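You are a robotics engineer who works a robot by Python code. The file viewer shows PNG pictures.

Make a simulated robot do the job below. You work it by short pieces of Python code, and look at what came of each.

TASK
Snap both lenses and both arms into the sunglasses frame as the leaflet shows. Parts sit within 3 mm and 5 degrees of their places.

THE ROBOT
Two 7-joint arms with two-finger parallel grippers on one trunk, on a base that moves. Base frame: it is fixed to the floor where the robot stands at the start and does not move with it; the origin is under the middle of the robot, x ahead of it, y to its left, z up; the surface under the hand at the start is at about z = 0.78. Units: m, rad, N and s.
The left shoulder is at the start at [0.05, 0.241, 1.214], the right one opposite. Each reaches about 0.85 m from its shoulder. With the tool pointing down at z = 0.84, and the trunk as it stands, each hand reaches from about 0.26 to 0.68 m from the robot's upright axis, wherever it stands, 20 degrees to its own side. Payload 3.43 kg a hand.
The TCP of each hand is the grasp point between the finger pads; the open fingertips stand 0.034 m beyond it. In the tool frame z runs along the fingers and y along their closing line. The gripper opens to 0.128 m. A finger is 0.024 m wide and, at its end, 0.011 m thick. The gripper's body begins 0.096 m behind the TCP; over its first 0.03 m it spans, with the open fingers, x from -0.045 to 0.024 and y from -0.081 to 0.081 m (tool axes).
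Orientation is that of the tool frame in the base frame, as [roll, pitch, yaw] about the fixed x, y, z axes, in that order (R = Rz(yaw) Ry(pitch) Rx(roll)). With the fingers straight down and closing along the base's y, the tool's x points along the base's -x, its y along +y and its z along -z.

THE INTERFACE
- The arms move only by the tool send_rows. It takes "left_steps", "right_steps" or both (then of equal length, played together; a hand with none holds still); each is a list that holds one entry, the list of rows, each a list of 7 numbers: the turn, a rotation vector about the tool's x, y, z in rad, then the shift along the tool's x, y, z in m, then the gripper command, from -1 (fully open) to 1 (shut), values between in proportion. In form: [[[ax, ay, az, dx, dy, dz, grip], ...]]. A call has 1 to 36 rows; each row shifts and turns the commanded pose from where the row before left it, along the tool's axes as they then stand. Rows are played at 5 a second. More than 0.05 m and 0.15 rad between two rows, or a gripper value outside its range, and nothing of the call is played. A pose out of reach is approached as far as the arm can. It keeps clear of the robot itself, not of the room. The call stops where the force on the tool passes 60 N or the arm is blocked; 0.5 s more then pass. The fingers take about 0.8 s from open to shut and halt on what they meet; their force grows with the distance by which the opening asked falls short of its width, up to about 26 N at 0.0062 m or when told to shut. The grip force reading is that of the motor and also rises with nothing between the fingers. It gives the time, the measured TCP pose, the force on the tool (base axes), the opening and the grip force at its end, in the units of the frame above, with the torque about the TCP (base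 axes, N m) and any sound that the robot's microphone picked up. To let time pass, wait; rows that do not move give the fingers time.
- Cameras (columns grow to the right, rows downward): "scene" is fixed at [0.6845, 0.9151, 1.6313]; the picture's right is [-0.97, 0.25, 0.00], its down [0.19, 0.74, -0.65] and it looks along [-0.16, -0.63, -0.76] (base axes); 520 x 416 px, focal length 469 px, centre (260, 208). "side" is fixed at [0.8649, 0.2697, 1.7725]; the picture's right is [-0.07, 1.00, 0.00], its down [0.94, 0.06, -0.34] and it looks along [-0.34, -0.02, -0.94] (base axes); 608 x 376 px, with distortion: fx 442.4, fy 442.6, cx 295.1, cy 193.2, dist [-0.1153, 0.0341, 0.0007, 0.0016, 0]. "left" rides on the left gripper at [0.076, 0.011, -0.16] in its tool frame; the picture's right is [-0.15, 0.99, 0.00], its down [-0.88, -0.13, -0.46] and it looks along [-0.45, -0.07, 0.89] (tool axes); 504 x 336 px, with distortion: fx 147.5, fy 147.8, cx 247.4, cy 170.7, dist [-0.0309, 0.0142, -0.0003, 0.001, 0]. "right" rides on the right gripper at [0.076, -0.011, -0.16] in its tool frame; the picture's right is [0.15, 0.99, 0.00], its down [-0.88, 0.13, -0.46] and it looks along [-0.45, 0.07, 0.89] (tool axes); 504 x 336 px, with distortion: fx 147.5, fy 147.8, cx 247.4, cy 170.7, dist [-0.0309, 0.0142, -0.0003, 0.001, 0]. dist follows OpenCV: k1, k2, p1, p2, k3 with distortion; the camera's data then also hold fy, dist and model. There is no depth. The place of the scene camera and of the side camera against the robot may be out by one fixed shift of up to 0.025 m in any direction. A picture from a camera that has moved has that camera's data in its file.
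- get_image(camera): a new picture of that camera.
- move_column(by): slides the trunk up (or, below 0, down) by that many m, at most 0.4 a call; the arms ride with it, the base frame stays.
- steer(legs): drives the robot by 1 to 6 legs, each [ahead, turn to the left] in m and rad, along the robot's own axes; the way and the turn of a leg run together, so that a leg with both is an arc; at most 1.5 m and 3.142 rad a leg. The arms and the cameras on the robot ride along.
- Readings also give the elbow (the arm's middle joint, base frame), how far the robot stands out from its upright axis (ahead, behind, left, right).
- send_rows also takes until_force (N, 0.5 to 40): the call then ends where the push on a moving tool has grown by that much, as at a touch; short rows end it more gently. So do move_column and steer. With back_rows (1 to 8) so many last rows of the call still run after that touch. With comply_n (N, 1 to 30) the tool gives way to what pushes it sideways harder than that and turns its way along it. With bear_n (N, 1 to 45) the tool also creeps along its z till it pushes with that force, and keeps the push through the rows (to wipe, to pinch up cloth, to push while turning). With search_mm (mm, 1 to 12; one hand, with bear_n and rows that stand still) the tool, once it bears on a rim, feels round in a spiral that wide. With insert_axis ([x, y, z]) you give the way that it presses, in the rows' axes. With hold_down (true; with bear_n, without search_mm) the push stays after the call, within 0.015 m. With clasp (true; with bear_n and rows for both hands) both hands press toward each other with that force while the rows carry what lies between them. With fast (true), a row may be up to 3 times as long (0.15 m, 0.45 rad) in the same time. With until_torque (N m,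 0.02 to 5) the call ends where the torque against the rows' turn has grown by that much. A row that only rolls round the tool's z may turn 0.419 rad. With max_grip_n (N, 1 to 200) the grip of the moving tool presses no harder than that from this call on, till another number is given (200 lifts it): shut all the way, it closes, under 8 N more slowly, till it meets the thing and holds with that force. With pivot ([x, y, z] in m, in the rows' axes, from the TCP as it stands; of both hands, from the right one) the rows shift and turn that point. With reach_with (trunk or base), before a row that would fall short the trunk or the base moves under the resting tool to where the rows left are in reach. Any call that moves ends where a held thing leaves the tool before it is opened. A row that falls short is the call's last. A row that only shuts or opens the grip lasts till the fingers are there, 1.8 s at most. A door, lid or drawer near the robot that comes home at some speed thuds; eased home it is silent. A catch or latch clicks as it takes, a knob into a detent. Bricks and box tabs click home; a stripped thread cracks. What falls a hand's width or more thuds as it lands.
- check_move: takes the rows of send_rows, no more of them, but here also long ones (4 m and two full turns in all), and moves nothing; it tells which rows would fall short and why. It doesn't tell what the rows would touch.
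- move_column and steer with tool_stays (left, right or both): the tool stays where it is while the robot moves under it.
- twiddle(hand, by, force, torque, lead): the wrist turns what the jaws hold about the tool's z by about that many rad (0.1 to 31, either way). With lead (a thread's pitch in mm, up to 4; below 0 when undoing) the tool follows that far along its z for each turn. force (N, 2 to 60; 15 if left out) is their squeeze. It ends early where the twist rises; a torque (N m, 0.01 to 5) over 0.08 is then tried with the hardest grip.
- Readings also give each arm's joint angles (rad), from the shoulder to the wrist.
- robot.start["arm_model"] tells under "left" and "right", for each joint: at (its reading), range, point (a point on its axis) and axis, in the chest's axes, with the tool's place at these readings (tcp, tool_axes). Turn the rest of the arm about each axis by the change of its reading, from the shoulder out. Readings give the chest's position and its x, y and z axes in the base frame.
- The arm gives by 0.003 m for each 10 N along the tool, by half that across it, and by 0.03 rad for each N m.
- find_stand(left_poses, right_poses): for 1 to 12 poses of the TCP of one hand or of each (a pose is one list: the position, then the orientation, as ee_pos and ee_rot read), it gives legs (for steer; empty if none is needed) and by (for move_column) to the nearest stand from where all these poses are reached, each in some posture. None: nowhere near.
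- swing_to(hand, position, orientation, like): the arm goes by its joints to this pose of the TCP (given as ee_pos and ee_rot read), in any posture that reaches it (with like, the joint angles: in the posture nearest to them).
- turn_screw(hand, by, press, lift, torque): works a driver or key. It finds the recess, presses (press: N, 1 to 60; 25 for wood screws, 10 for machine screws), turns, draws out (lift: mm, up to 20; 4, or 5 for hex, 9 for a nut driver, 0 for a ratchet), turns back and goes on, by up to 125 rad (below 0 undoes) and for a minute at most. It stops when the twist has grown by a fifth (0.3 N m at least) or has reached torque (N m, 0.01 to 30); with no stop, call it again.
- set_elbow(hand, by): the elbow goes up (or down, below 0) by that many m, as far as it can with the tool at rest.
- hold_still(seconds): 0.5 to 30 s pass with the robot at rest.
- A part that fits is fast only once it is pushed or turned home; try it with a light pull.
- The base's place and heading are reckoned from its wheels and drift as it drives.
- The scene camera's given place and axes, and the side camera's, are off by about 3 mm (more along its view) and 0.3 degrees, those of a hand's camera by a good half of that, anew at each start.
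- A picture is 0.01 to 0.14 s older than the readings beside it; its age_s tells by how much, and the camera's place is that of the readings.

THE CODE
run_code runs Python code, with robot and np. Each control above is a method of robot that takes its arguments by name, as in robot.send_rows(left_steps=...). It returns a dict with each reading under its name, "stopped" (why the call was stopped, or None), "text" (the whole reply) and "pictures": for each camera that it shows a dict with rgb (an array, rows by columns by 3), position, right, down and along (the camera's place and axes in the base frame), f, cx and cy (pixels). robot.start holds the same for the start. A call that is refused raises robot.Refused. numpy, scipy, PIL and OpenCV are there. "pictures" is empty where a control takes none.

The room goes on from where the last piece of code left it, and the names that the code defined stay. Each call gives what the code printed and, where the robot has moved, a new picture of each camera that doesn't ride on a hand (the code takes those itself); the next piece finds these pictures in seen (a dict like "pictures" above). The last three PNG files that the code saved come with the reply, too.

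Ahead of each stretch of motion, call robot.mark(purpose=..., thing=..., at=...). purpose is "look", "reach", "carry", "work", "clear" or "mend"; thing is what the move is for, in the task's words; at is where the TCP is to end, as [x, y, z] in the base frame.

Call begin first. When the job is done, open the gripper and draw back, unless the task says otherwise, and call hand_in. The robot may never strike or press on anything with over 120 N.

Request:
begin()

```text
The code runs in /workdir/runs/start0.
clock: 0.0
left_ee_pos: [0.4277, 0.3449, 1.1152]
left_ee_rot: [-3.14, 0.001, 3.141]
left_ft_force: [-0.3, 0.7, 0.5]
left_moment: [-0.01, -0.02, -0.02]
left_gripper_width: 0.1279
left_gripper_force: 0.1
left_joint angles: [-0.499, 2.227, 0.583, 1.782, 2.124, -1.442, 0.522]
left_elbow: [0.1582, 0.4806, 1.3823]
right_ee_pos: [0.4346, -0.0674, 1.0532]
right_ee_rot: [-3.141, 0.001, 3.14]
right_ft_force: [-0.3, 0.0, -0.7]
right_moment: [0.04, 0.01, -0.03]
right_gripper_width: 0.1281
right_gripper_force: 0.0
right_joint angles: [1.609, 0.412, -1.379, 1.717, -1.504, 1.77, -1.826]
right_elbow: [0.341, -0.3448, 1.2275]
trunk travel left (down, up): [-0.385, 0.016]
robot x, y, heading: [-0.0027, 0.0015, 0.001]
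stands out: [0.48, 0.28, 0.554, 0.408]
chest position: [0.0001, -0.0002, 1.2141]
chest axes: [[1.0, 0.0, 0.0], [0.0, 1.0, 0.0], [0.0, 0.0, 1.0]]
at 0 s; pictures: scene, side
```

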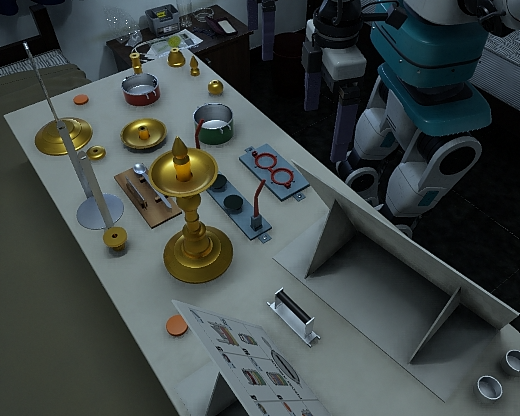

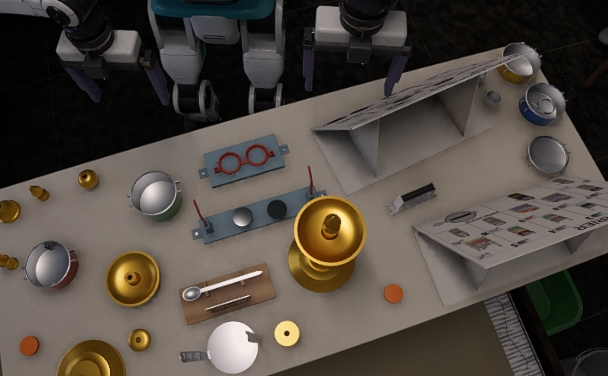

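```python
from PIL import Image
import cv2
print(robot.start.keys())
print(robot.start['arm_model'])
def save(p,name,s=2,crop=None):
    im=Image.fromarray(p['rgb'])
    if crop: im=im.crop(crop)
    im=im.resize((int(im.width*s),int(im.height*s)),Image.BICUBIC); im.save(name)
P={}
for c in ['left','right','scene','side']:
    r=robot.get_image(camera=c); P[c]=r['pictures'][c]
    print(c,{k:v for k,v in P[c].items() if k!='rgb'})
save(P['left'],'l.png',3);save(P['right'],'r.png',3);save(P['side'],'s.png',3)
```

```text
dict_keys(['stopped', 'text', 'clock', 'left_ee_pos', 'left_ee_rot', 'left_ft_force', 'left_moment', 'left_gripper_width', 'left_gripper_force', 'left_joint angles', 'left_elbow', 'right_ee_pos', 'right_ee_rot', 'right_ft_force', 'right_moment', 'right_gripper_width', 'right_gripper_force', 'right_joint angles', 'right_elbow', 'trunk travel left (down, up)', 'robot x, y, heading', 'stands out', 'chest position', 'chest axes', 'pictures', 'arm_model'])
{'left': {'at': [-0.49969, 2.22791, 0.58346, 1.78181, 2.12354, -1.44147, 0.52238], 'range': [[-1.15192, 2.96706], [-0.40143, 2.56563], [-2.56563, 2.56563], [0.03491, 2.51327], [-2.86234, 2.86234], [-2.00713, 2.00713], [-3.00197, 3.00197]], 'point': [[0.05, 0.1768, 0.0], [0.05, 0.2412, 0.0], [0.0772, 0.3148, 0.0499], [0.1596, 0.4799, 0.1658], [0.2517, 0.4464, 0.1639], [0.427, 0.3455, 0.1376], [0.427, 0.3455, 0.0826]], 'axis': [[0.0, -1.0, 0.0], [0.8777, 0.0, -0.4792], [-0.2927, -0.7918, -0.5361], [0.1669, 0.5097, -0.844], [-0.8594, 0.4949, 0.1289], [-0.499, -0.8666, -0.0001], [-0.0001, 0.0, 1.0]], 'slides': [False, False, False, False, False, False, False], 'tcp': [0.427, 0.3455, -0.0984], 'tool_axes': [[-1.0, 0.0001, -0.0001], [0.0001, 1.0, 0.0], [0.0001, 0.0, -1.0]]}, 'right': {'at': [1.60884, 0.41155, -1.37881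, 1.71705, -1.505, 1.77046, -1.82614], 'range': [[-1.15192, 2.96706], [-0.40143, 2.56563], [-2.56563, 2.56563], [0.03491, 2.51327], [-2.86234, 2.86234], [-2.00713, 2.00713], [-3.00197, 3.00197]], 'point': [[0.05, -0.1767, 0.0], [0.05, -0.2411, 0.0], [0.1352, -0.2783, 0.0032], [0.3416, -0.3472, 0.0149], [0.3846, -0.2614, 0.0353], [0.4351, -0.0679, 0.0757], [0.4351, -0.0679, 0.0207]], 'axis': [[0.0, -1.0, 0.0], [0.0381, 0.0, -0.9993], [0.9159, -0.4, 0.0349], [-0.1136, -0.1748, 0.978], [0.2476, 0.9484, 0.1983], [-0.9676, 0.2526, -0.0001], [0.0001, 0.0, -1.0]], 'slides': [False, False, False, False, False, False, False], 'tcp': [0.4351, -0.0679, -0.1603], 'tool_axes': [[-1.0, 0.0001, -0.0001], [0.0001, 1.0, 0.0], [0.0001, 0.0, -1.0]]}}
left {'position': array([0.3507, 0.3568, 1.2747]), 'right': array([ 0.1455,  0.9893, -0.0018]), 'down': array([ 0.8801, -0.1286,  0.457 ]), 'along': array([ 0.4519, -0.068 , -0.8895]), 'f': 147.5, 'cx': 247.4, 'cy': 170.7, 'fy': 147.8, 'dist': array([-0.0309,  0.0142, -0.0003,  0.001 ,  0.    ]), 'model': 'radial', 'age_s': 0.049}
right {'position': array([ 0.359 , -0.0789,  1.2122]), 'right': array([-0.1472,  0.9891,  0.0019]), 'down': array([0.8803, 0.1301, 0.4562]), 'along': array([ 0.451 ,  0.0688, -0.8899]), 'f': 147.5, 'cx': 247.4, 'cy': 170.7, 'fy': 147.8, 'dist': array([-0.0309,  0.0142, -0.0003,  0.001 ,  0.    ]), 'model': 'radial', 'age_s': 0.018}
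scene {'position': array([0.6845, 0.9151, 1.6313]), 'right': array([-0.9681,  0.2505,  0.    ]), 'down': array([ 0.1908,  0.7373, -0.6481]), 'along': array([-0.1624, -0.6274, -0.7616]), 'f': 469.0, 'cx': 260.0, 'cy': 208.0, 'age_s': 0.026}
side {'position': array([0.8649, 0.2697, 1.7725]), 'right': array([-0.065 ,  0.9979,  0.    ]), 'down': array([ 0.9394,  0.0612, -0.3374]), 'along': array([-0.3367, -0.0219, -0.9414]), 'f': 442.4, 'cx': 295.1, 'cy': 193.2, 'fy': 442.6, 'dist': array([-0.1153,  0.0341,  0.0007,  0.0016,  0.    ]), 'model': 'radial', 'age_s': 0.041}
at 0 s; pictures: l.png, r.png, s.png
```

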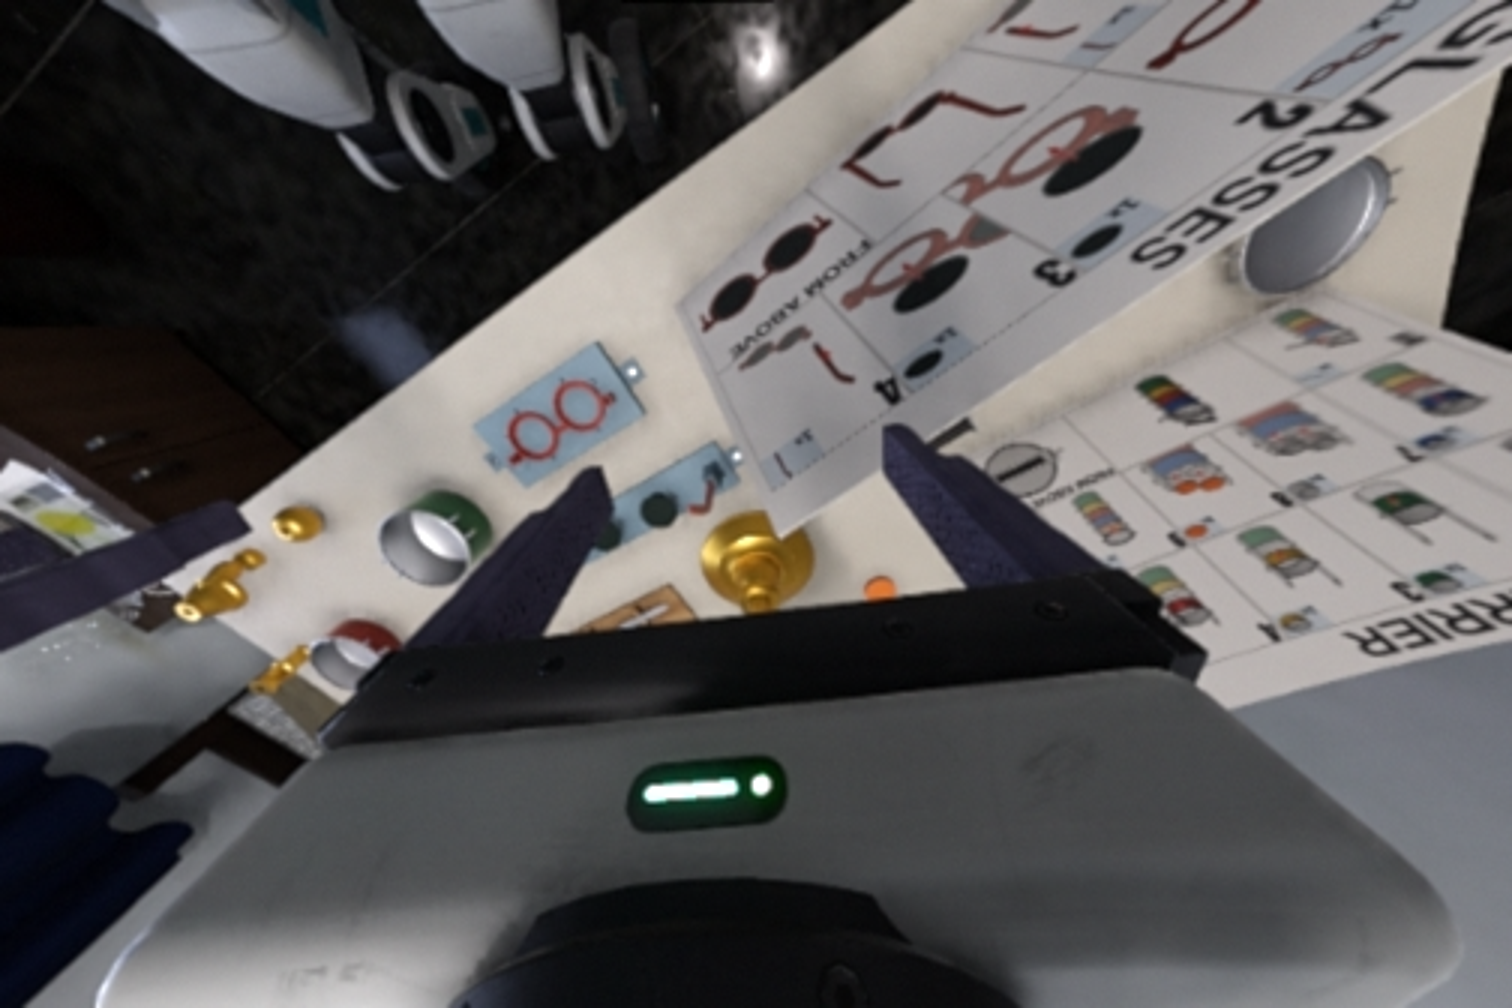

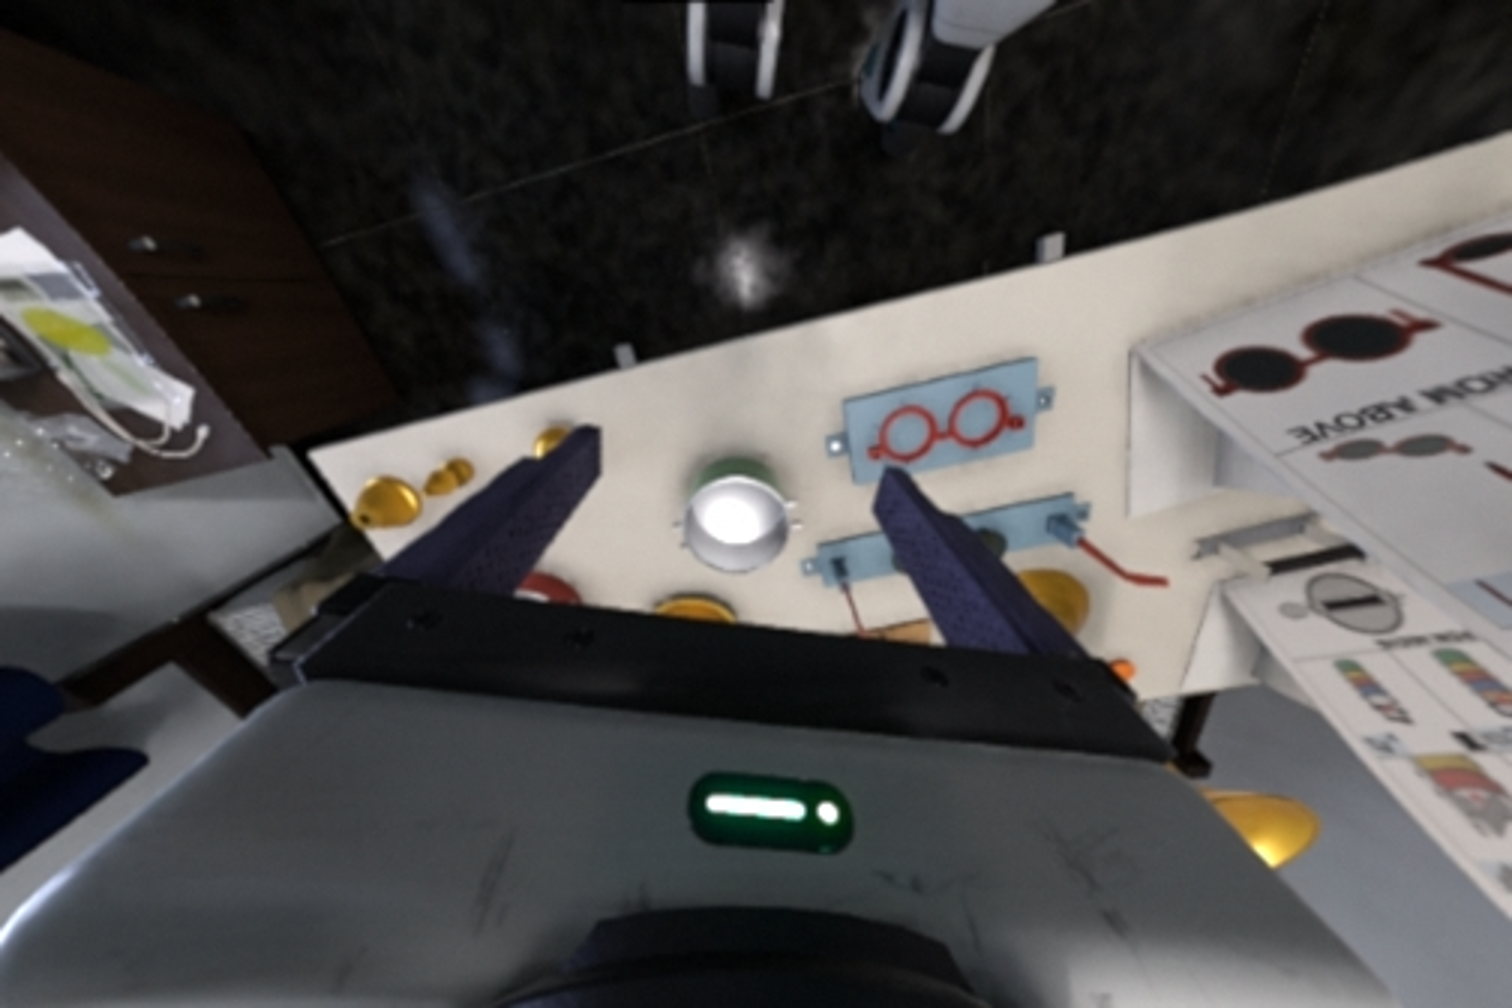

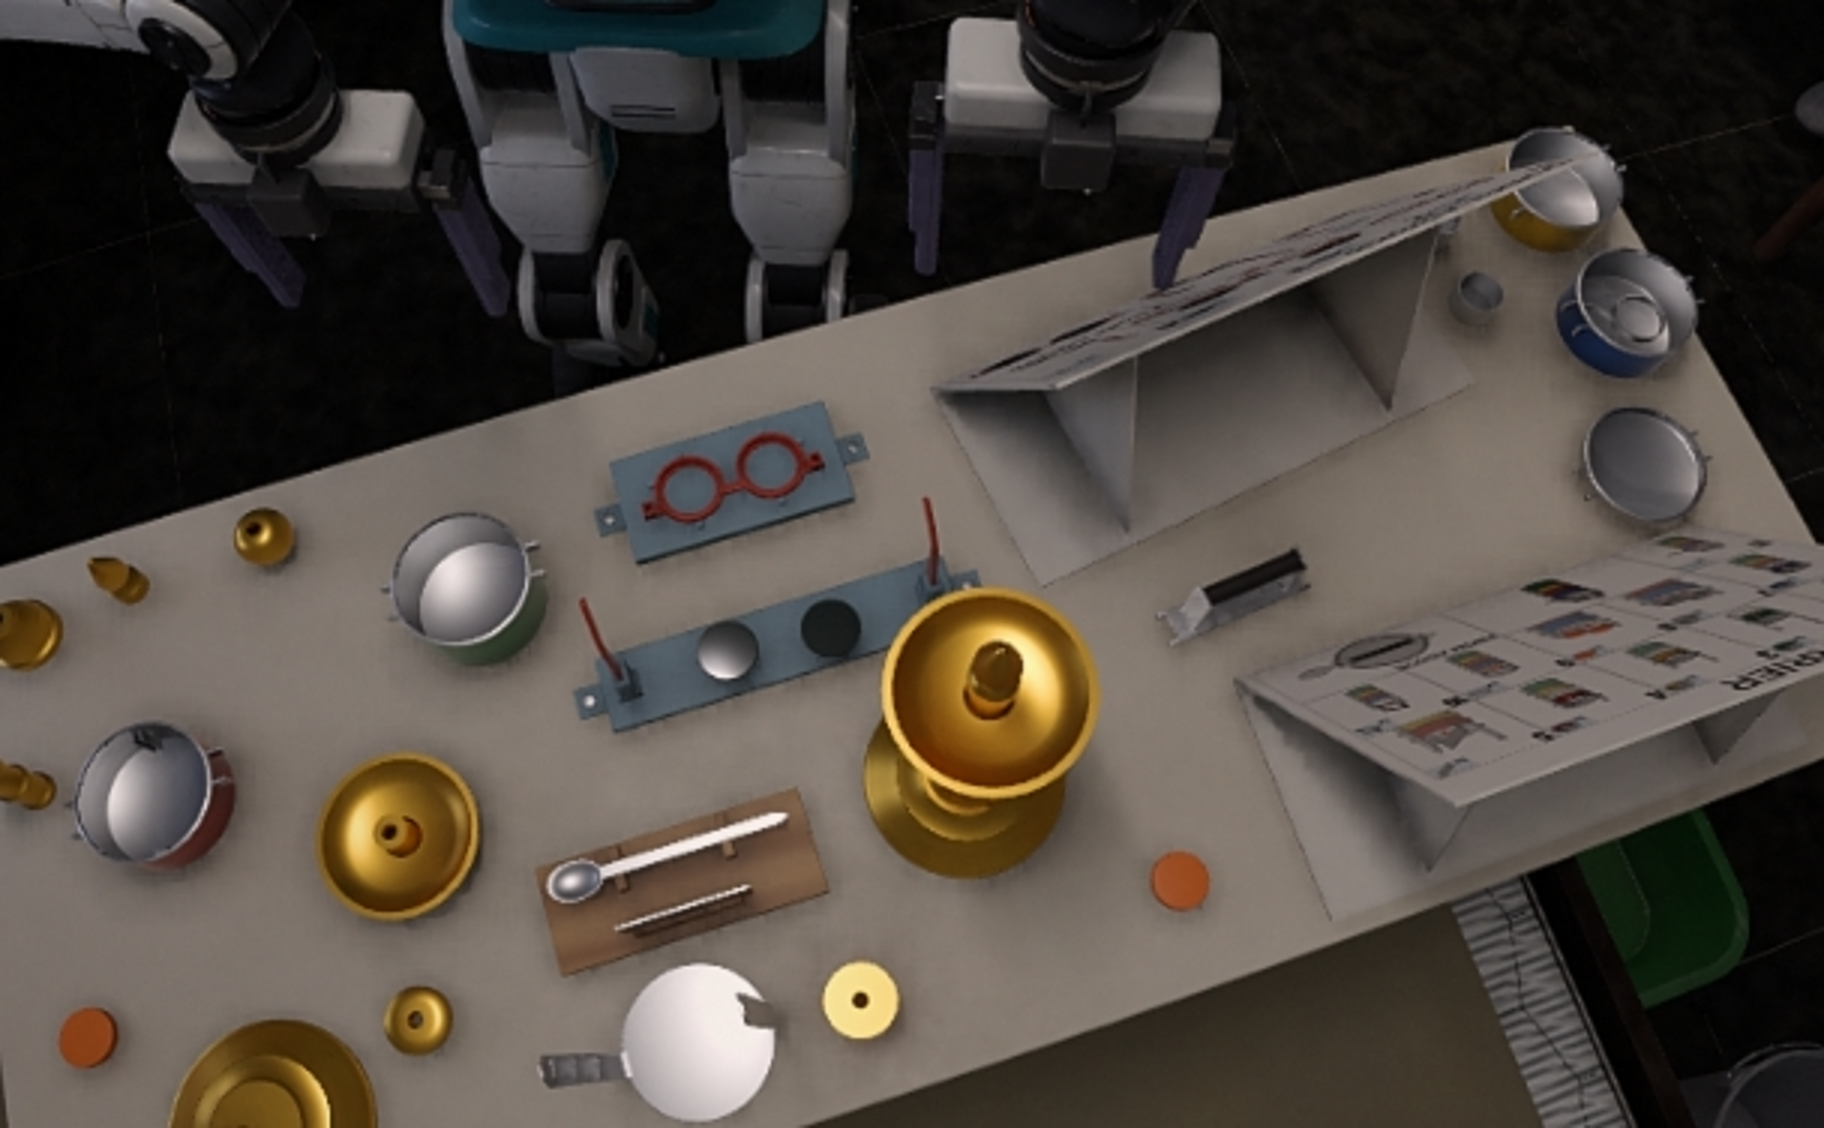

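```python
from scipy.spatial.transform import Rotation as Rot
from scipy.optimize import least_squares
def K(p): return np.array([[p['f'],0,p['cx']],[0,p.get('fy',p['f']),p['cy']],[0,0,1.]])
def D(p): return np.array(p.get('dist',np.zeros(5)),float)
def Rc(p): return np.stack([p['right'],p['down'],p['along']],1)
def proj(p,X):
    X=np.asarray(X,float); sh=X.shape[:-1]
    c=(X.reshape(-1,3)-p['position'])@Rc(p)
    x=c[:,0]/c[:,2];y=c[:,1]/c[:,2];k1,k2,p1,p2,k3=D(p);r2=x*x+y*y
    f=1+k1*r2+k2*r2**2+k3*r2**3
    xd=x*f+2*p1*x*y+p2*(r2+2*x*x);yd=y*f+p1*(r2+2*y*y)+2*p2*x*y
    k=K(p)
    return np.stack([k[0,0]*xd+k[0,2],k[1,1]*yd+k[1,2]],-1).reshape(*sh,2)
def ray(p,uv):
    n=cv2.undistortPointsIter(np.array(uv,float).reshape(1,1,2),K(p),D(p),None,None,(3,100,1e-9)).ravel()
    d=Rc(p)@np.array([n[0],n[1],1]);return d/np.linalg.norm(d)
def onz(p,uv,z):
    d=ray(p,uv);return p['position']+d*(z-p['position'][2])/d[2]
def tri(obs):
    A=np.zeros((3,3));b=np.zeros(3)
    for p,uv in obs:
        d=ray(p,uv);M=np.eye(3)-np.outer(d,d);A+=M;b+=M@p['position']
    X=np.linalg.solve(A,b)
    return X,[np.round(proj(p,X)-uv,1) for p,uv in obs]
def grab(c,n=6):
    ims=[robot.get_image(camera=c)['pictures'][c] for i in range(n)]
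    p=dict(ims[-1]);p['rgb']=np.clip(np.mean([i['rgb'].astype(float) for i in ims],0)+.5,0,255).astype(np.uint8);return p
P0={c:grab(c) for c in ['left','right','scene','side']}
def crop(p,box,s,name=None,gain=1,gamma=1):
    a=p['rgb'].astype(float)/255
    a=np.clip(a*gain,0,1)**gamma
    im=Image.fromarray((a*255).astype(np.uint8)).crop(box)
    im=im.resize((int(im.width*s),int(im.height*s)),Image.LANCZOS)
    if name: im.save(name)
    return im
crop(P0['side'],(180,120,340,260),9,'a.png',1.4)
crop(P0['scene'],(180,110,320,250),9,'b.png',1.5)
crop(P0['scene'],(0,0,520,416),3,'c.png',1.5)
print(robot.get_image(camera='side')['text'])
```

```text
taken
at 0 s; pictures: a.png, b.png, c.png
```

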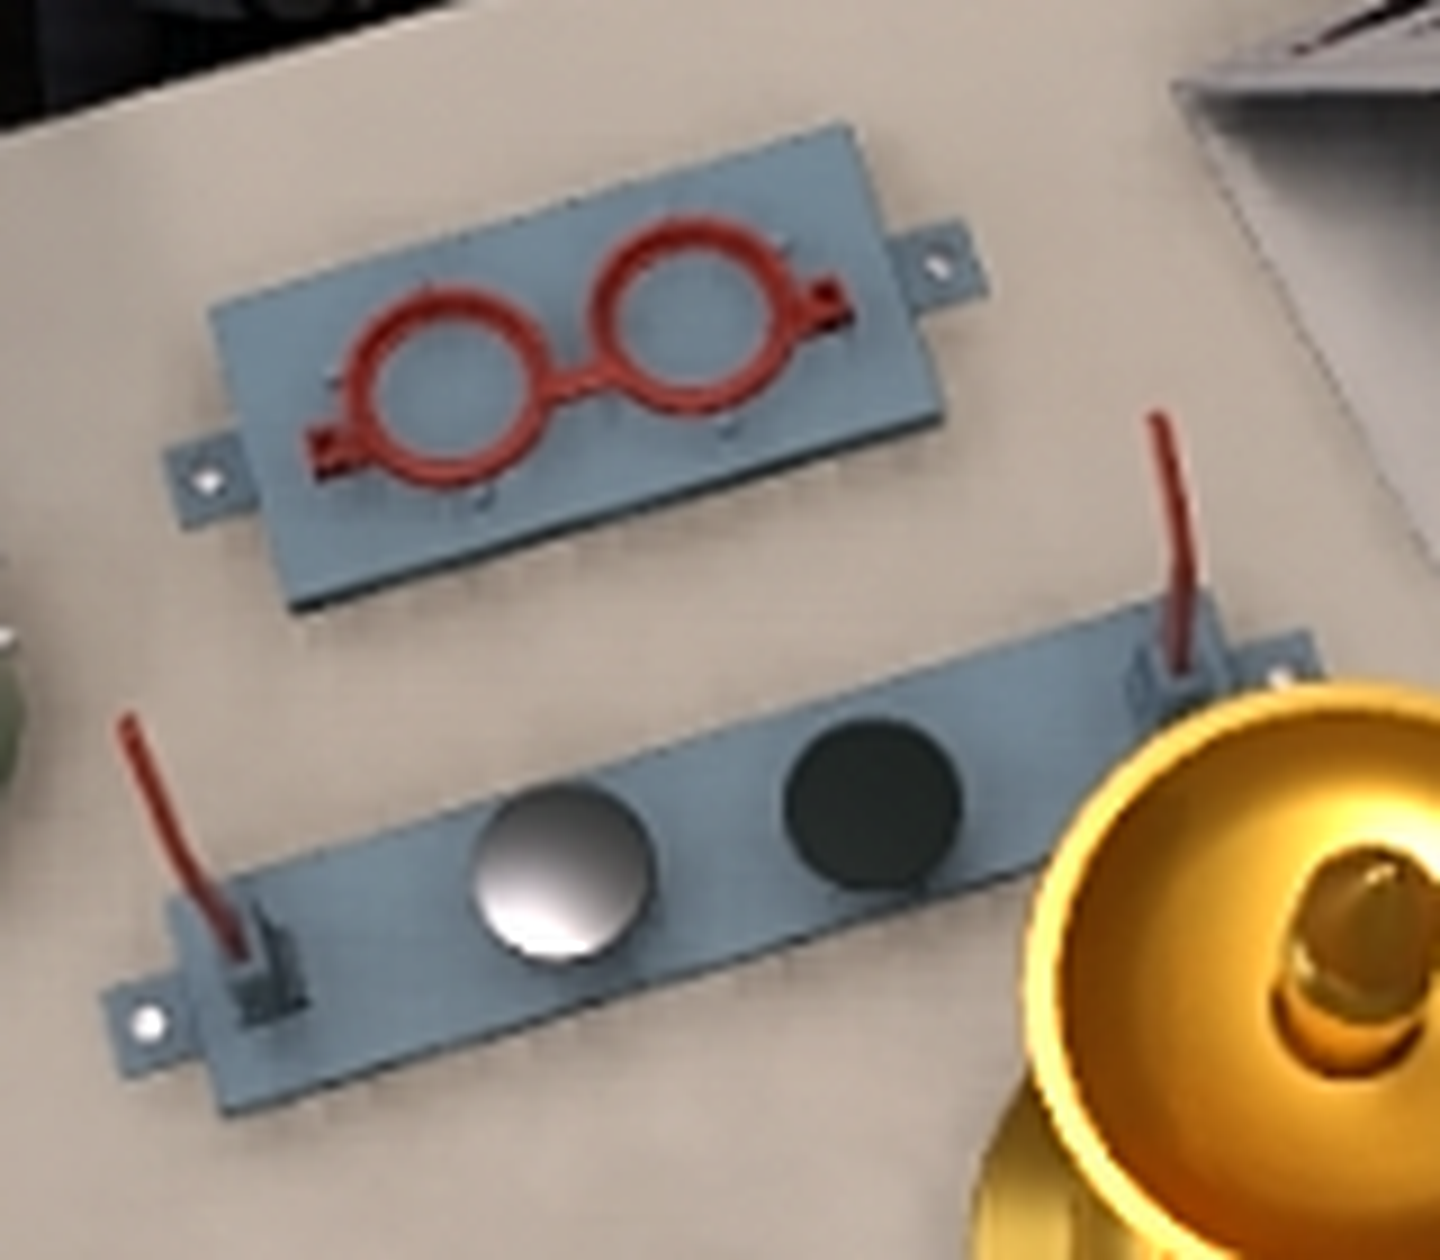

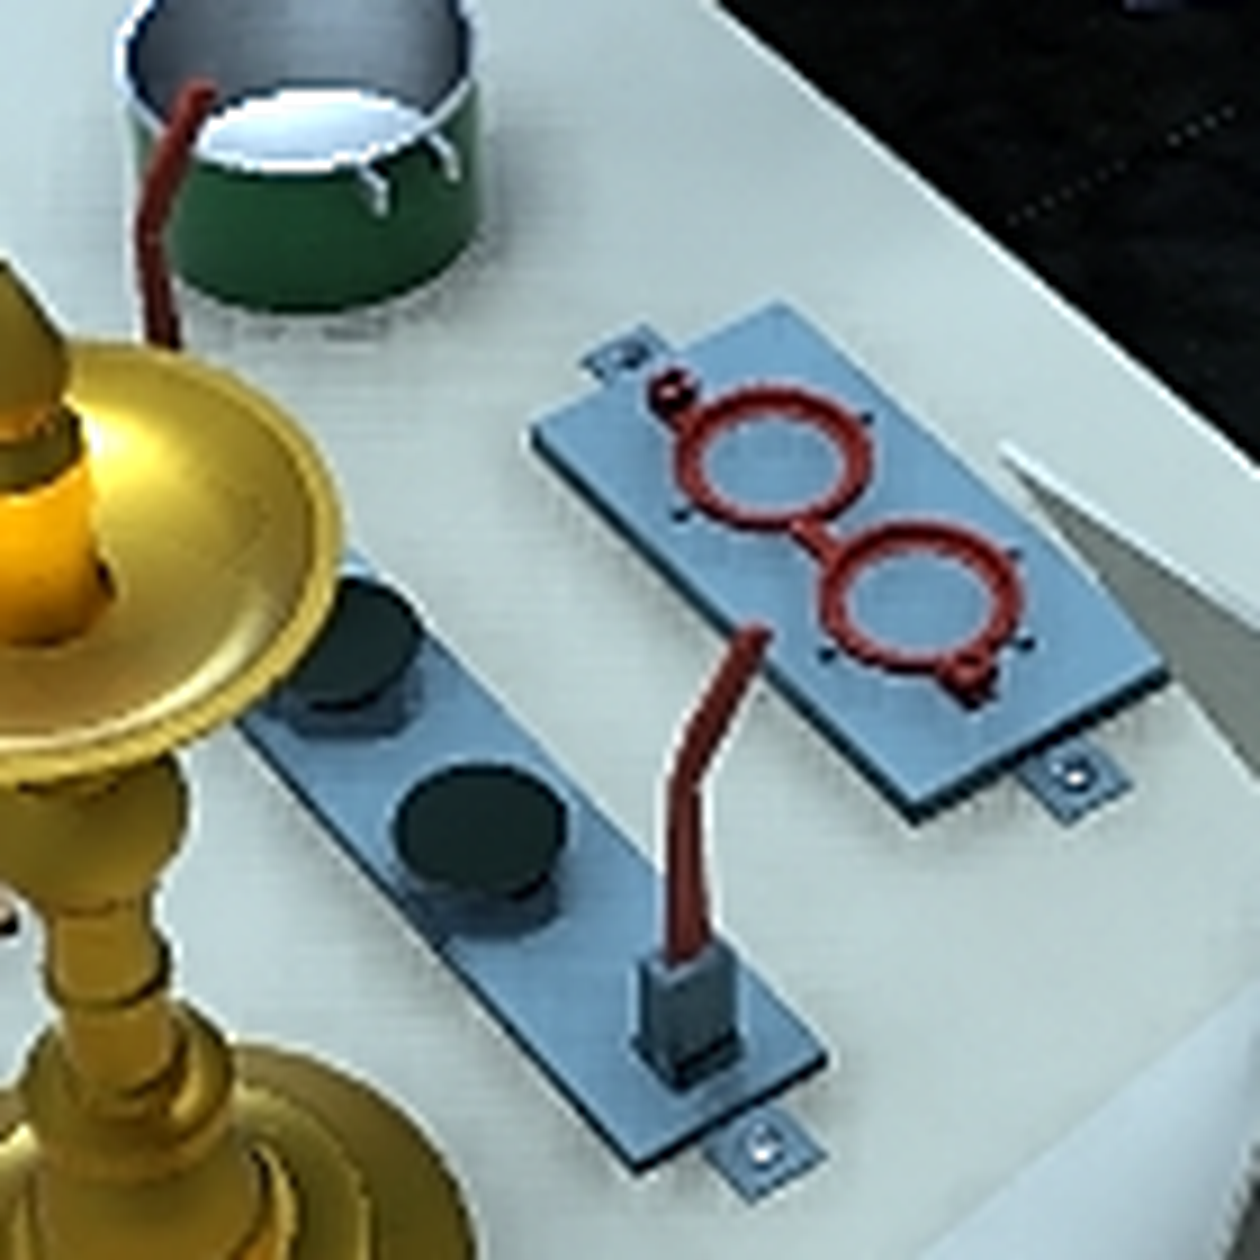

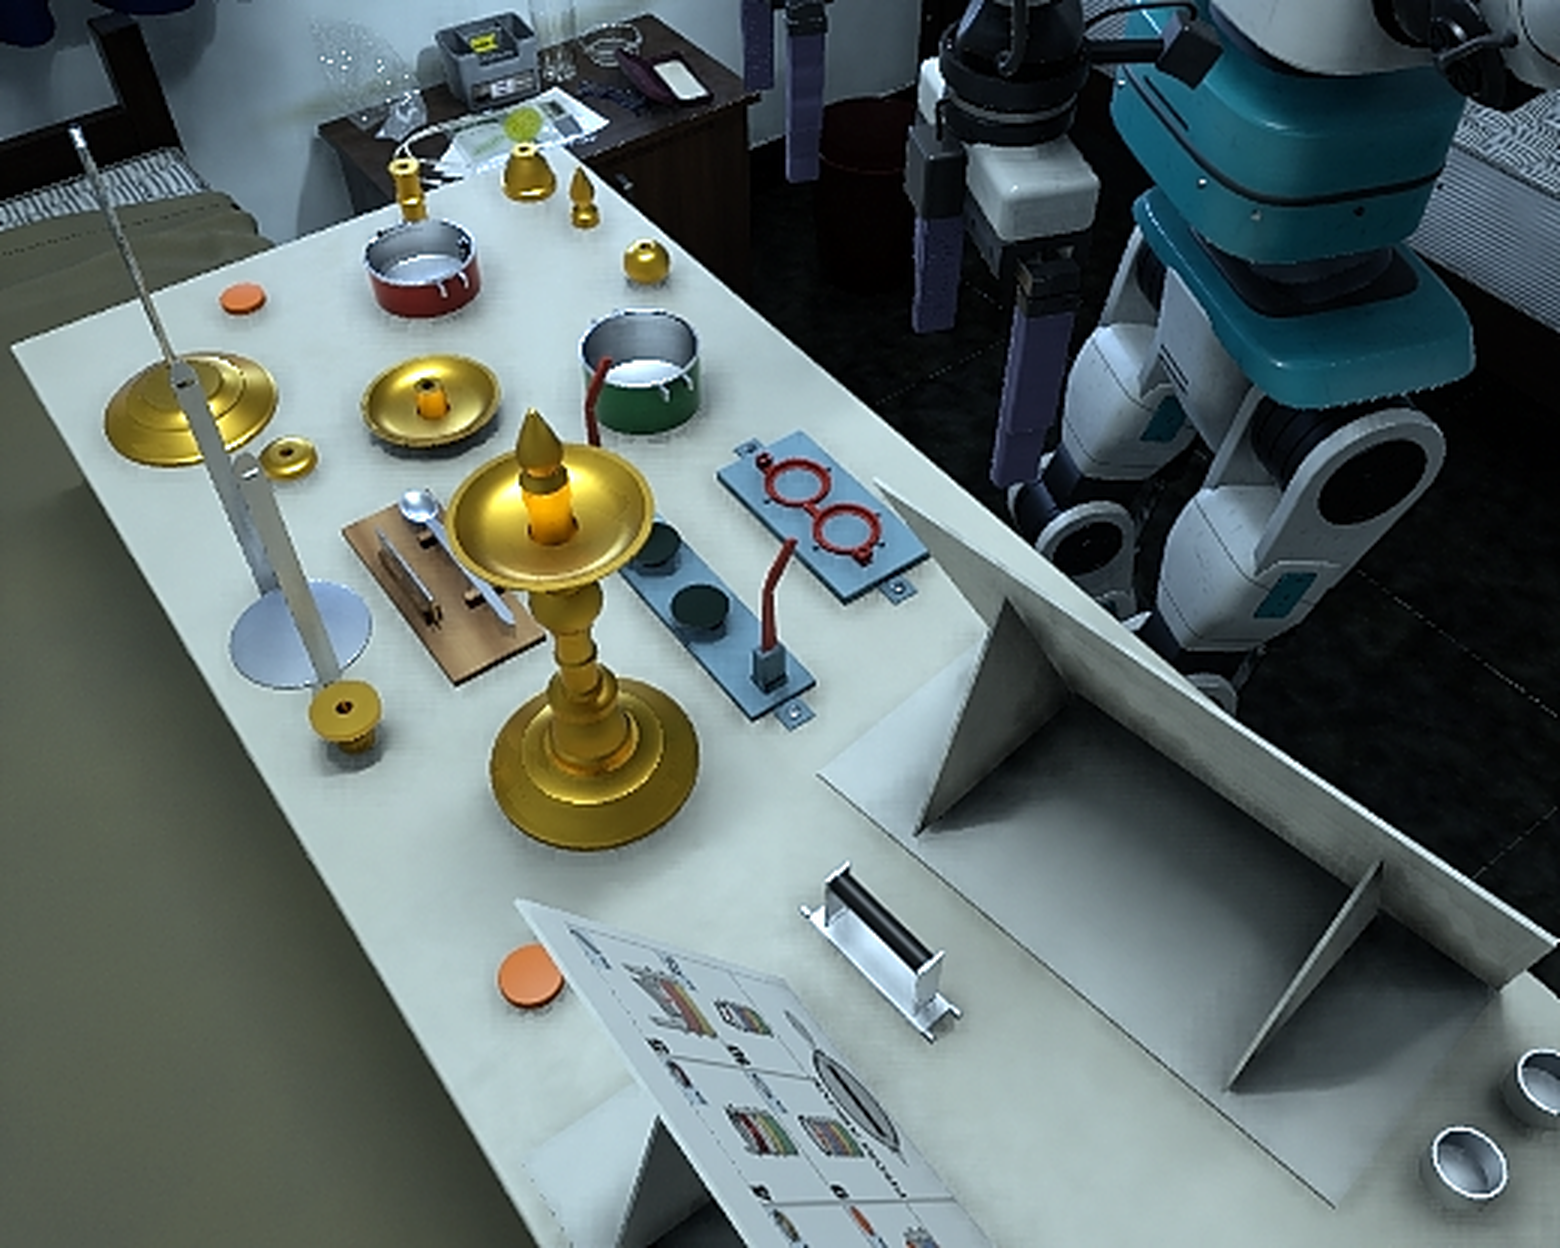

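```python
L,R,SC,SI=P0['left'],P0['right'],P0['scene'],P0['side']
A=lambda *a:np.array(a,float)
print('bot',tri([(L,A(678,305)/3),(R,A(1138,345)/3)]))
print('bot',tri([(L,A(678,305)/3),(R,A(1138,345)/3),(SI,A(935,390)/3)]))
print('top',tri([(L,A(780,537)/3),(SC,A(875,480)/3),(SI,A(1055,388)/3)]))
print('top',tri([(SC,A(875,480)/3),(SI,A(1055,388)/3)]))
print('top2',tri([(SC,A(1560,945)/3),(SI,A(1600,155)/3)]))
print('lamp tip',tri([(SC,A(532,410)/3),(SI,A(1001,648)/3)]))
print('lamp dish',tri([(SC,A(550,515)/3),(SI,A(990,692)/3)]))
si=lambda u,v:A(180+u/9,120+v/9); sc=lambda u,v:A(180+u/9,110+v/9)
for n,a,b in [('scrR',(208,481),(628,357)),('scrL',(938,265),(1074,775)),('trayL',(1280,678),(762,1147)),('armL tip',(1158,415),(757,630)),('armR tip',(126,718),(200,88)),('lensL',(873,804),(480,828)),('ringR',(450,388),(773,457)),('ringL',(694,315),(920,595)),('c1',(210,313),(780,302)),('c2',(295,603),(530,425)),('c3',(944,410),(915,808)),('c4',(846,122),(1170,665))]:
    print(n,tri([(SI,si(*a)),(SC,sc(*b))]))
crop(L,(140,100,260,200),12,'a.png')
crop(R,(260,105,400,225),10,'b.png')
```

```text
bot (array([0.35479463, 0.28920068, 0.78534334]), [array([-0.3, -1.2]), array([-0.6,  1.3])])
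bot (array([0.35255398, 0.28302656, 0.795603  ]), [array([-2.9, -1.6]), array([0.8, 0.5]), array([2.3, 2.2])])
top (array([0.48016291, 0.35266438, 1.05895858]), [array([-3.7,  1.1]), array([0.8, 0.8]), array([2.9, 0.2])])
top (array([0.47953697, 0.34778768, 1.05659853]), [array([ 0.3, -0.2]), array([0. , 0.3])])
top2 (array([0.27418141, 0.71440624, 1.06090496]), [array([-0.5,  0.3]), array([ 0. , -0.3])])
lamp tip (array([0.66755197, 0.31604066, 1.1249896 ]), [array([ 0.6, -0.3]), array([0.1, 0.7])])
lamp dish (array([0.66848579, 0.31638154, 1.04438648]), [array([ 0.2, -0.1]), array([0.1, 0.2])])
scrR (array([0.48029958, 0.02339419, 0.79392881]), [array([0.1, 0.5]), array([ 0.4, -0.3])])
scrL (array([0.40493091, 0.21327931, 0.79512574]), [array([0. , 0.3]), array([ 0.3, -0.2])])
trayL (array([0.51677588, 0.3108932 , 0.79392948]), [array([0.1, 0.3]), array([ 0.3, -0.1])])
armL tip (array([0.5085655 , 0.27447396, 0.94025294]), [array([0.1, 0.8]), array([ 0.7, -0.4])])
armR tip (array([0.59624669, 0.04935855, 0.93773322]), [array([0.2, 1.3]), array([ 1. , -0.6])])
lensL (array([0.56471618, 0.209108  , 0.81488201]), [array([0.1, 0.3]), array([ 0.3, -0.2])])
ringR (array([0.45424954, 0.08740839, 0.80658565]), [array([0.1, 0.3]), array([ 0.3, -0.2])])
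ringL (array([0.42955253, 0.15023446, 0.80735186]), [array([0.1, 0.4]), array([ 0.3, -0.2])])
c1 (array([0.43366375, 0.01860732, 0.80027918]), [array([0.1, 0.3]), array([ 0.3, -0.2])])
c2 (array([0.51620156, 0.05313659, 0.80240762]), [array([0.1, 0.5]), array([ 0.4, -0.2])])
c3 (array([0.45026697, 0.21842401, 0.80074204]), [array([0.1, 0.5]), array([ 0.5, -0.3])])
c4 (array([0.3679887 , 0.18562499, 0.80086813]), [array([0.1, 1. ]), array([ 0.8, -0.6])])
at 0 s; pictures: a.png, b.png
```

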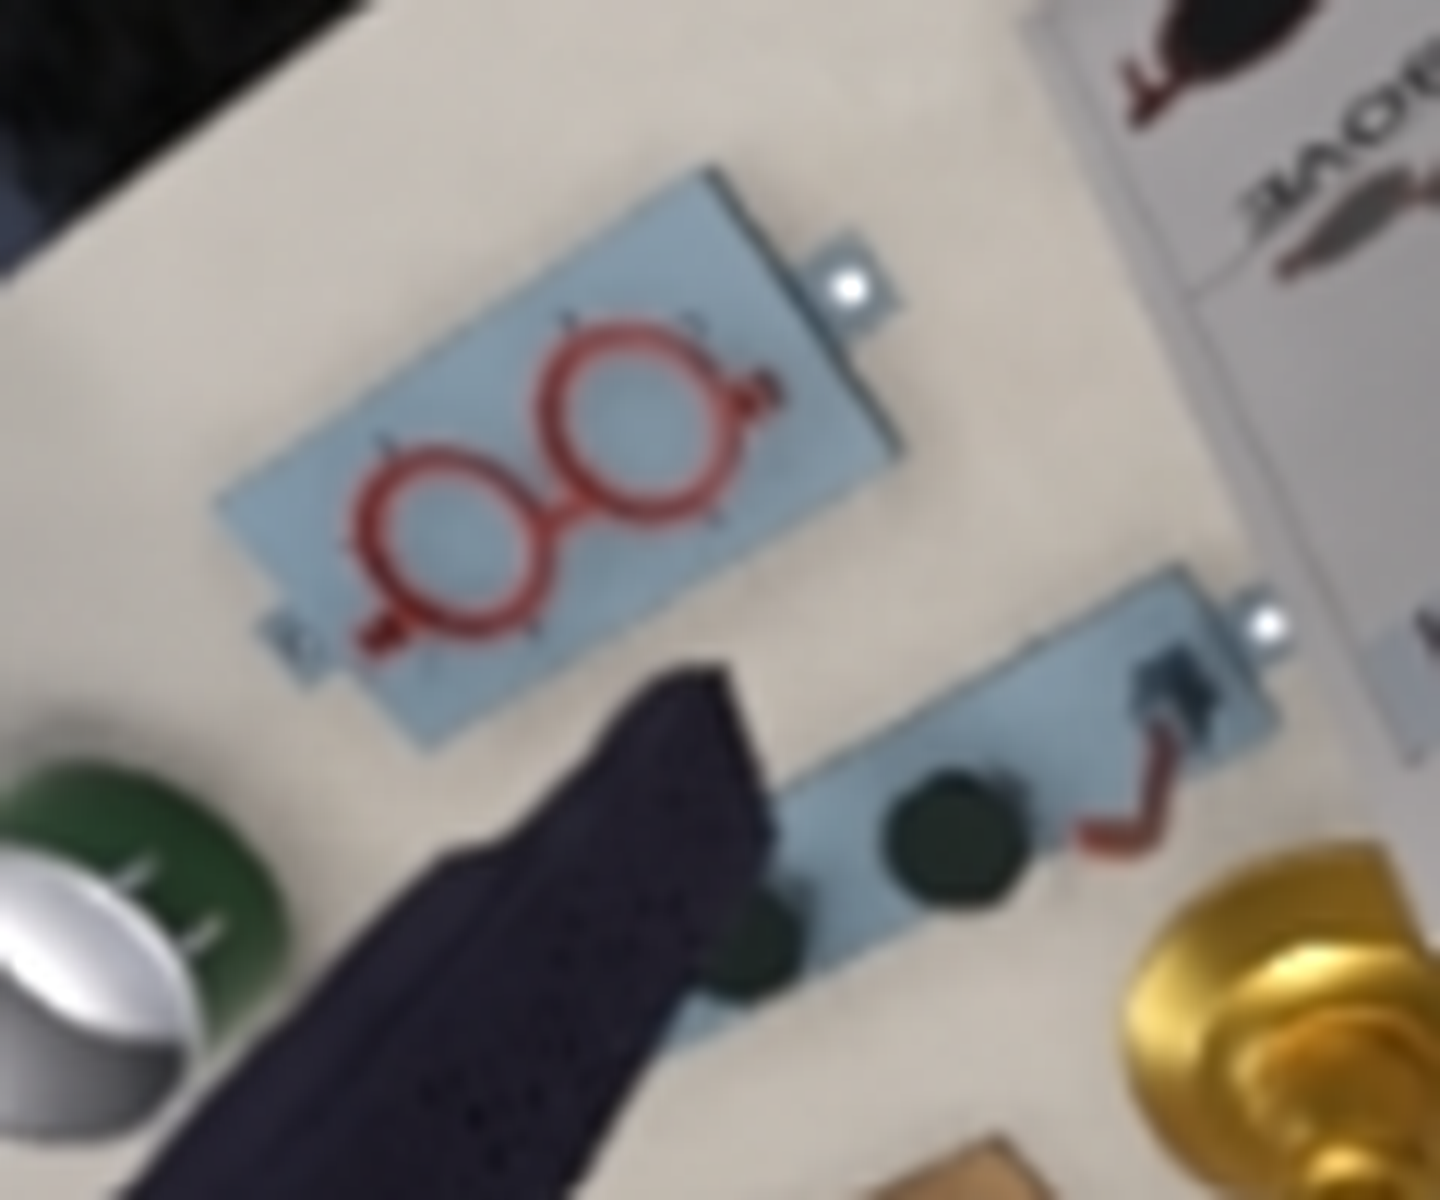

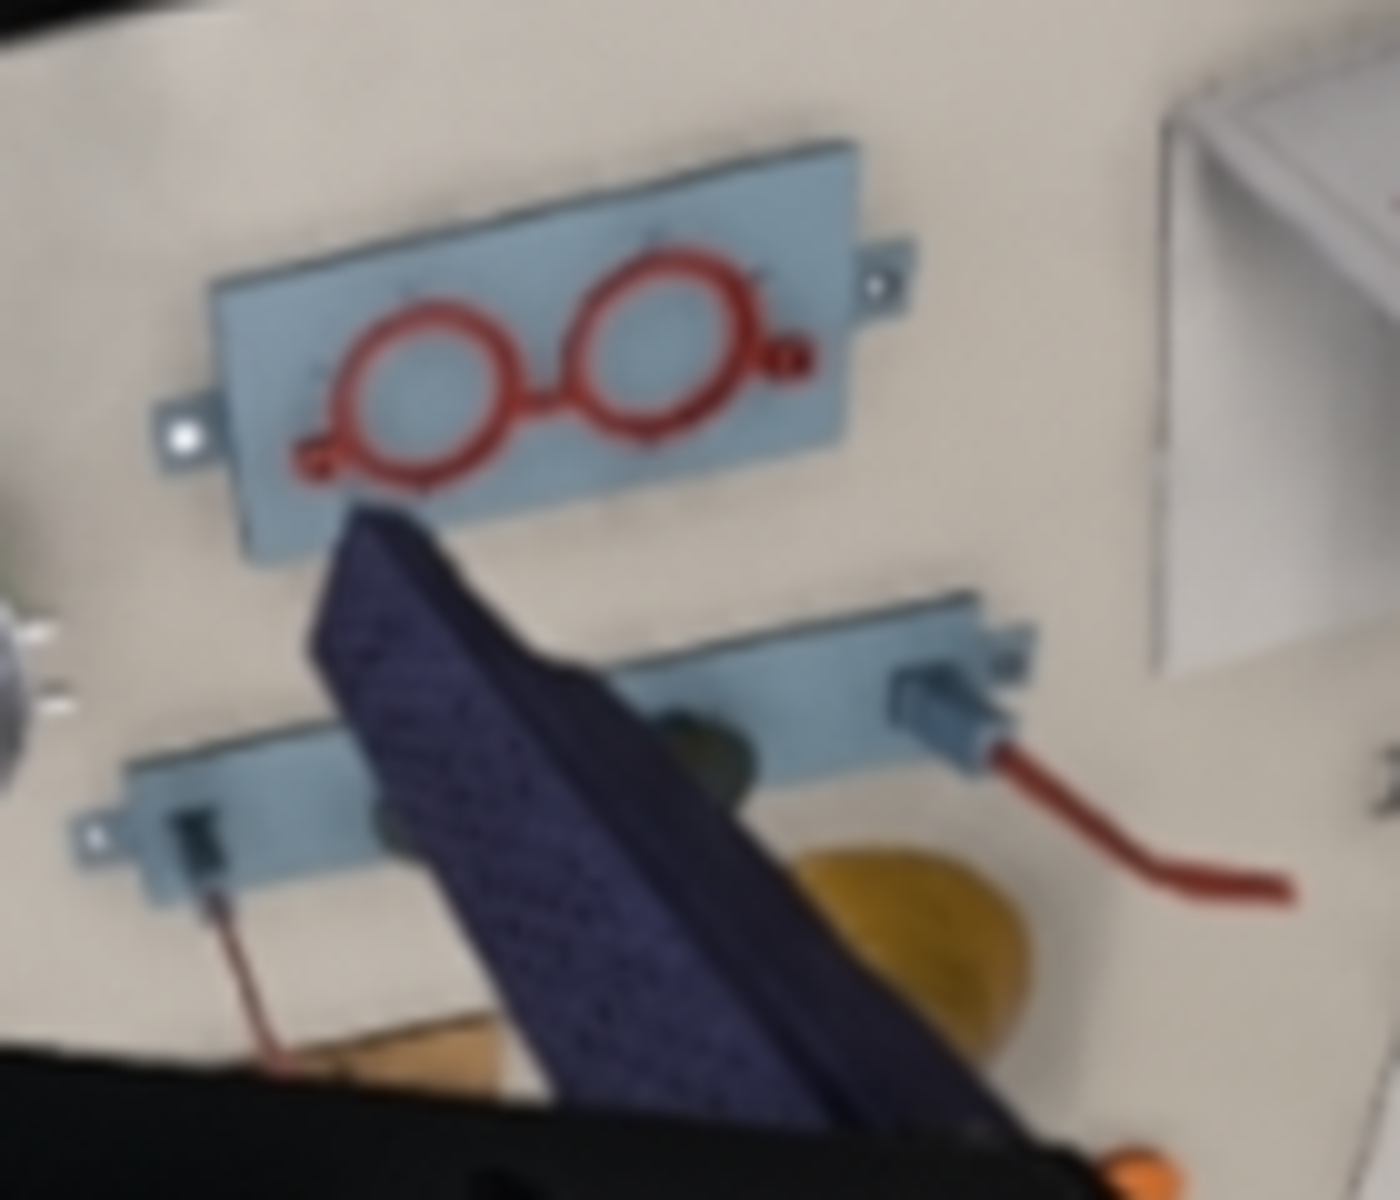

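```python
l=lambda u,v:A(140+u/12,100+v/12); r_=lambda u,v:A(260+u/10,105+v/10)
pts=[('scrR',(208,481),(628,357),(297,642),(185,437)),('scrL',(938,265),(1074,775),(850,287),(877,285)),('trayL',(1280,678),(762,1147),(1266,624),(1003,659)),('armL tip',(1158,415),(757,630),(1080,832),(1292,891)),('ringR',(450,388),(773,457),(453,545),(428,396)),('ringL',(694,315),(920,595),(638,421),(662,346)),('c1',(210,313),(780,302),(213,505),(214,292)),('c2',(295,603),(530,425),(427,755),(250,567)),('c3',(944,410),(915,808),(898,456),(845,437)),('c4',(846,122),(1170,665),(703,168),(860,148))]
for off in (0,-.5):
  print(off)
  for n,a,b,c,d in pts:
    X1,e1=tri([(SI,si(*a)+off),(SC,sc(*b)+off)]);X2,e2=tri([(L,l(*c)+off),(R,r_(*d)+off)])
    print(n,X2.round(4),e2,(X2-X1).round(4))
def rect(p,O,ex,ey,w,h,res,off=-.5,interp=cv2.INTER_CUBIC):
    u,v=np.meshgrid((np.arange(int(w/res))+.5)*res,(np.arange(int(h/res))+.5)*res)
    X=O+u[...,None]*ex+v[...,None]*ey
    uv=(proj(p,X)+off).astype(np.float32)
    return cv2.remap(p['rgb'],uv[...,0],uv[...,1],interp)
sh=A(0.004,0.012,-0.012)
b=A(0.3548,0.2892,0.7853);t=A(0.4795,0.3478,1.0566)+sh;t2=A(0.2742,0.7144,1.0566)+sh
ex=(t-t2)/np.linalg.norm(t-t2);ey=(b-t);print(ey@ex,np.linalg.norm(ey),np.linalg.norm(t-t2));ey/=np.linalg.norm(ey)
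Image.fromarray(rect(L,t2-0.02*ex-0.02*ey,ex,ey,0.47,0.36,0.0003)).save('a.png')
Image.fromarray(rect(R,t2-0.02*ex-0.02*ey,ex,ey,0.47,0.36,0.0003)).save('b.png')
```

```text
0
scrR [0.489  0.0369 0.7829] [array([-0. , -0.2]), array([-0. ,  0.2])] [ 0.0087  0.0135 -0.011 ]
scrL [0.414  0.2267 0.7831] [array([-0.1, -0.4]), array([-0.2,  0.4])] [ 0.0091  0.0134 -0.0121]
trayL [0.5239 0.3235 0.7847] [array([-0. , -0.5]), array([-0.1,  0.5])] [ 0.0071  0.0126 -0.0092]
armL tip [0.5148 0.2861 0.9302] [array([ 0. , -0.1]), array([-0. ,  0.1])] [ 0.0063  0.0116 -0.01  ]
ringR [0.4635 0.101  0.7956] [array([-0.1, -0.5]), array([-0.1,  0.5])] [ 0.0092  0.0136 -0.011 ]
ringL [0.4383 0.1636 0.7954] [array([-0. , -0.3]), array([-0.1,  0.3])] [ 0.0088  0.0134 -0.0119]
c1 [0.4441 0.0331 0.7887] [array([-0.1, -0.3]), array([-0.1,  0.4])] [ 0.0105  0.0145 -0.0115]
c2 [0.5268 0.066  0.7886] [array([-0. , -0.4]), array([-0.1,  0.5])] [ 0.0106  0.0128 -0.0138]
c3 [0.4579 0.231  0.7927] [array([-0.1, -0.6]), array([-0.2,  0.6])] [ 0.0076  0.0126 -0.0081]
c4 [0.3782 0.1989 0.7917] [array([-0.1, -0.4]), array([-0.2,  0.4])] [ 0.0102  0.0132 -0.0091]
-0.5
scrR [0.4876 0.0352 0.782 ] [array([ 0. , -0.1]), array([-0. ,  0.1])] [ 0.0069  0.0125 -0.0138]
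scrL [0.4127 0.2253 0.7821] [array([-0. , -0.3]), array([-0.1,  0.3])] [ 0.0074  0.0131 -0.0144]
trayL [0.5226 0.322  0.7835] [array([-0. , -0.4]), array([-0.1,  0.4])] [ 0.0057  0.0122 -0.0116]
armL tip [0.5138 0.2849 0.9295] [array([ 0., -0.]), array([-0.,  0.])] [ 0.005   0.0113 -0.0119]
ringR [0.4621 0.0994 0.7947] [array([-0.1, -0.4]), array([-0.1,  0.4])] [ 0.0074  0.0128 -0.0136]
ringL [0.437  0.1621 0.7945] [array([-0. , -0.2]), array([-0.1,  0.2])] [ 0.0071  0.0128 -0.0144]
c1 [0.4427 0.0316 0.7879] [array([-0. , -0.2]), array([-0.1,  0.2])] [ 0.0086  0.0136 -0.0143]
c2 [0.5254 0.0642 0.7876] [array([-0. , -0.3]), array([-0.1,  0.4])] [ 0.0088  0.0118 -0.0166]
c3 [0.4565 0.2295 0.7917] [array([-0.1, -0.5]), array([-0.2,  0.5])] [ 0.006   0.0121 -0.0105]
c4 [0.3769 0.1975 0.7909] [array([-0.1, -0.3]), array([-0.1,  0.3])] [ 0.0086  0.0129 -0.0115]
-0.0012855480969288968 0.2979673472043539 0.4201709771033692
at 0 s; pictures: a.png, b.png
```

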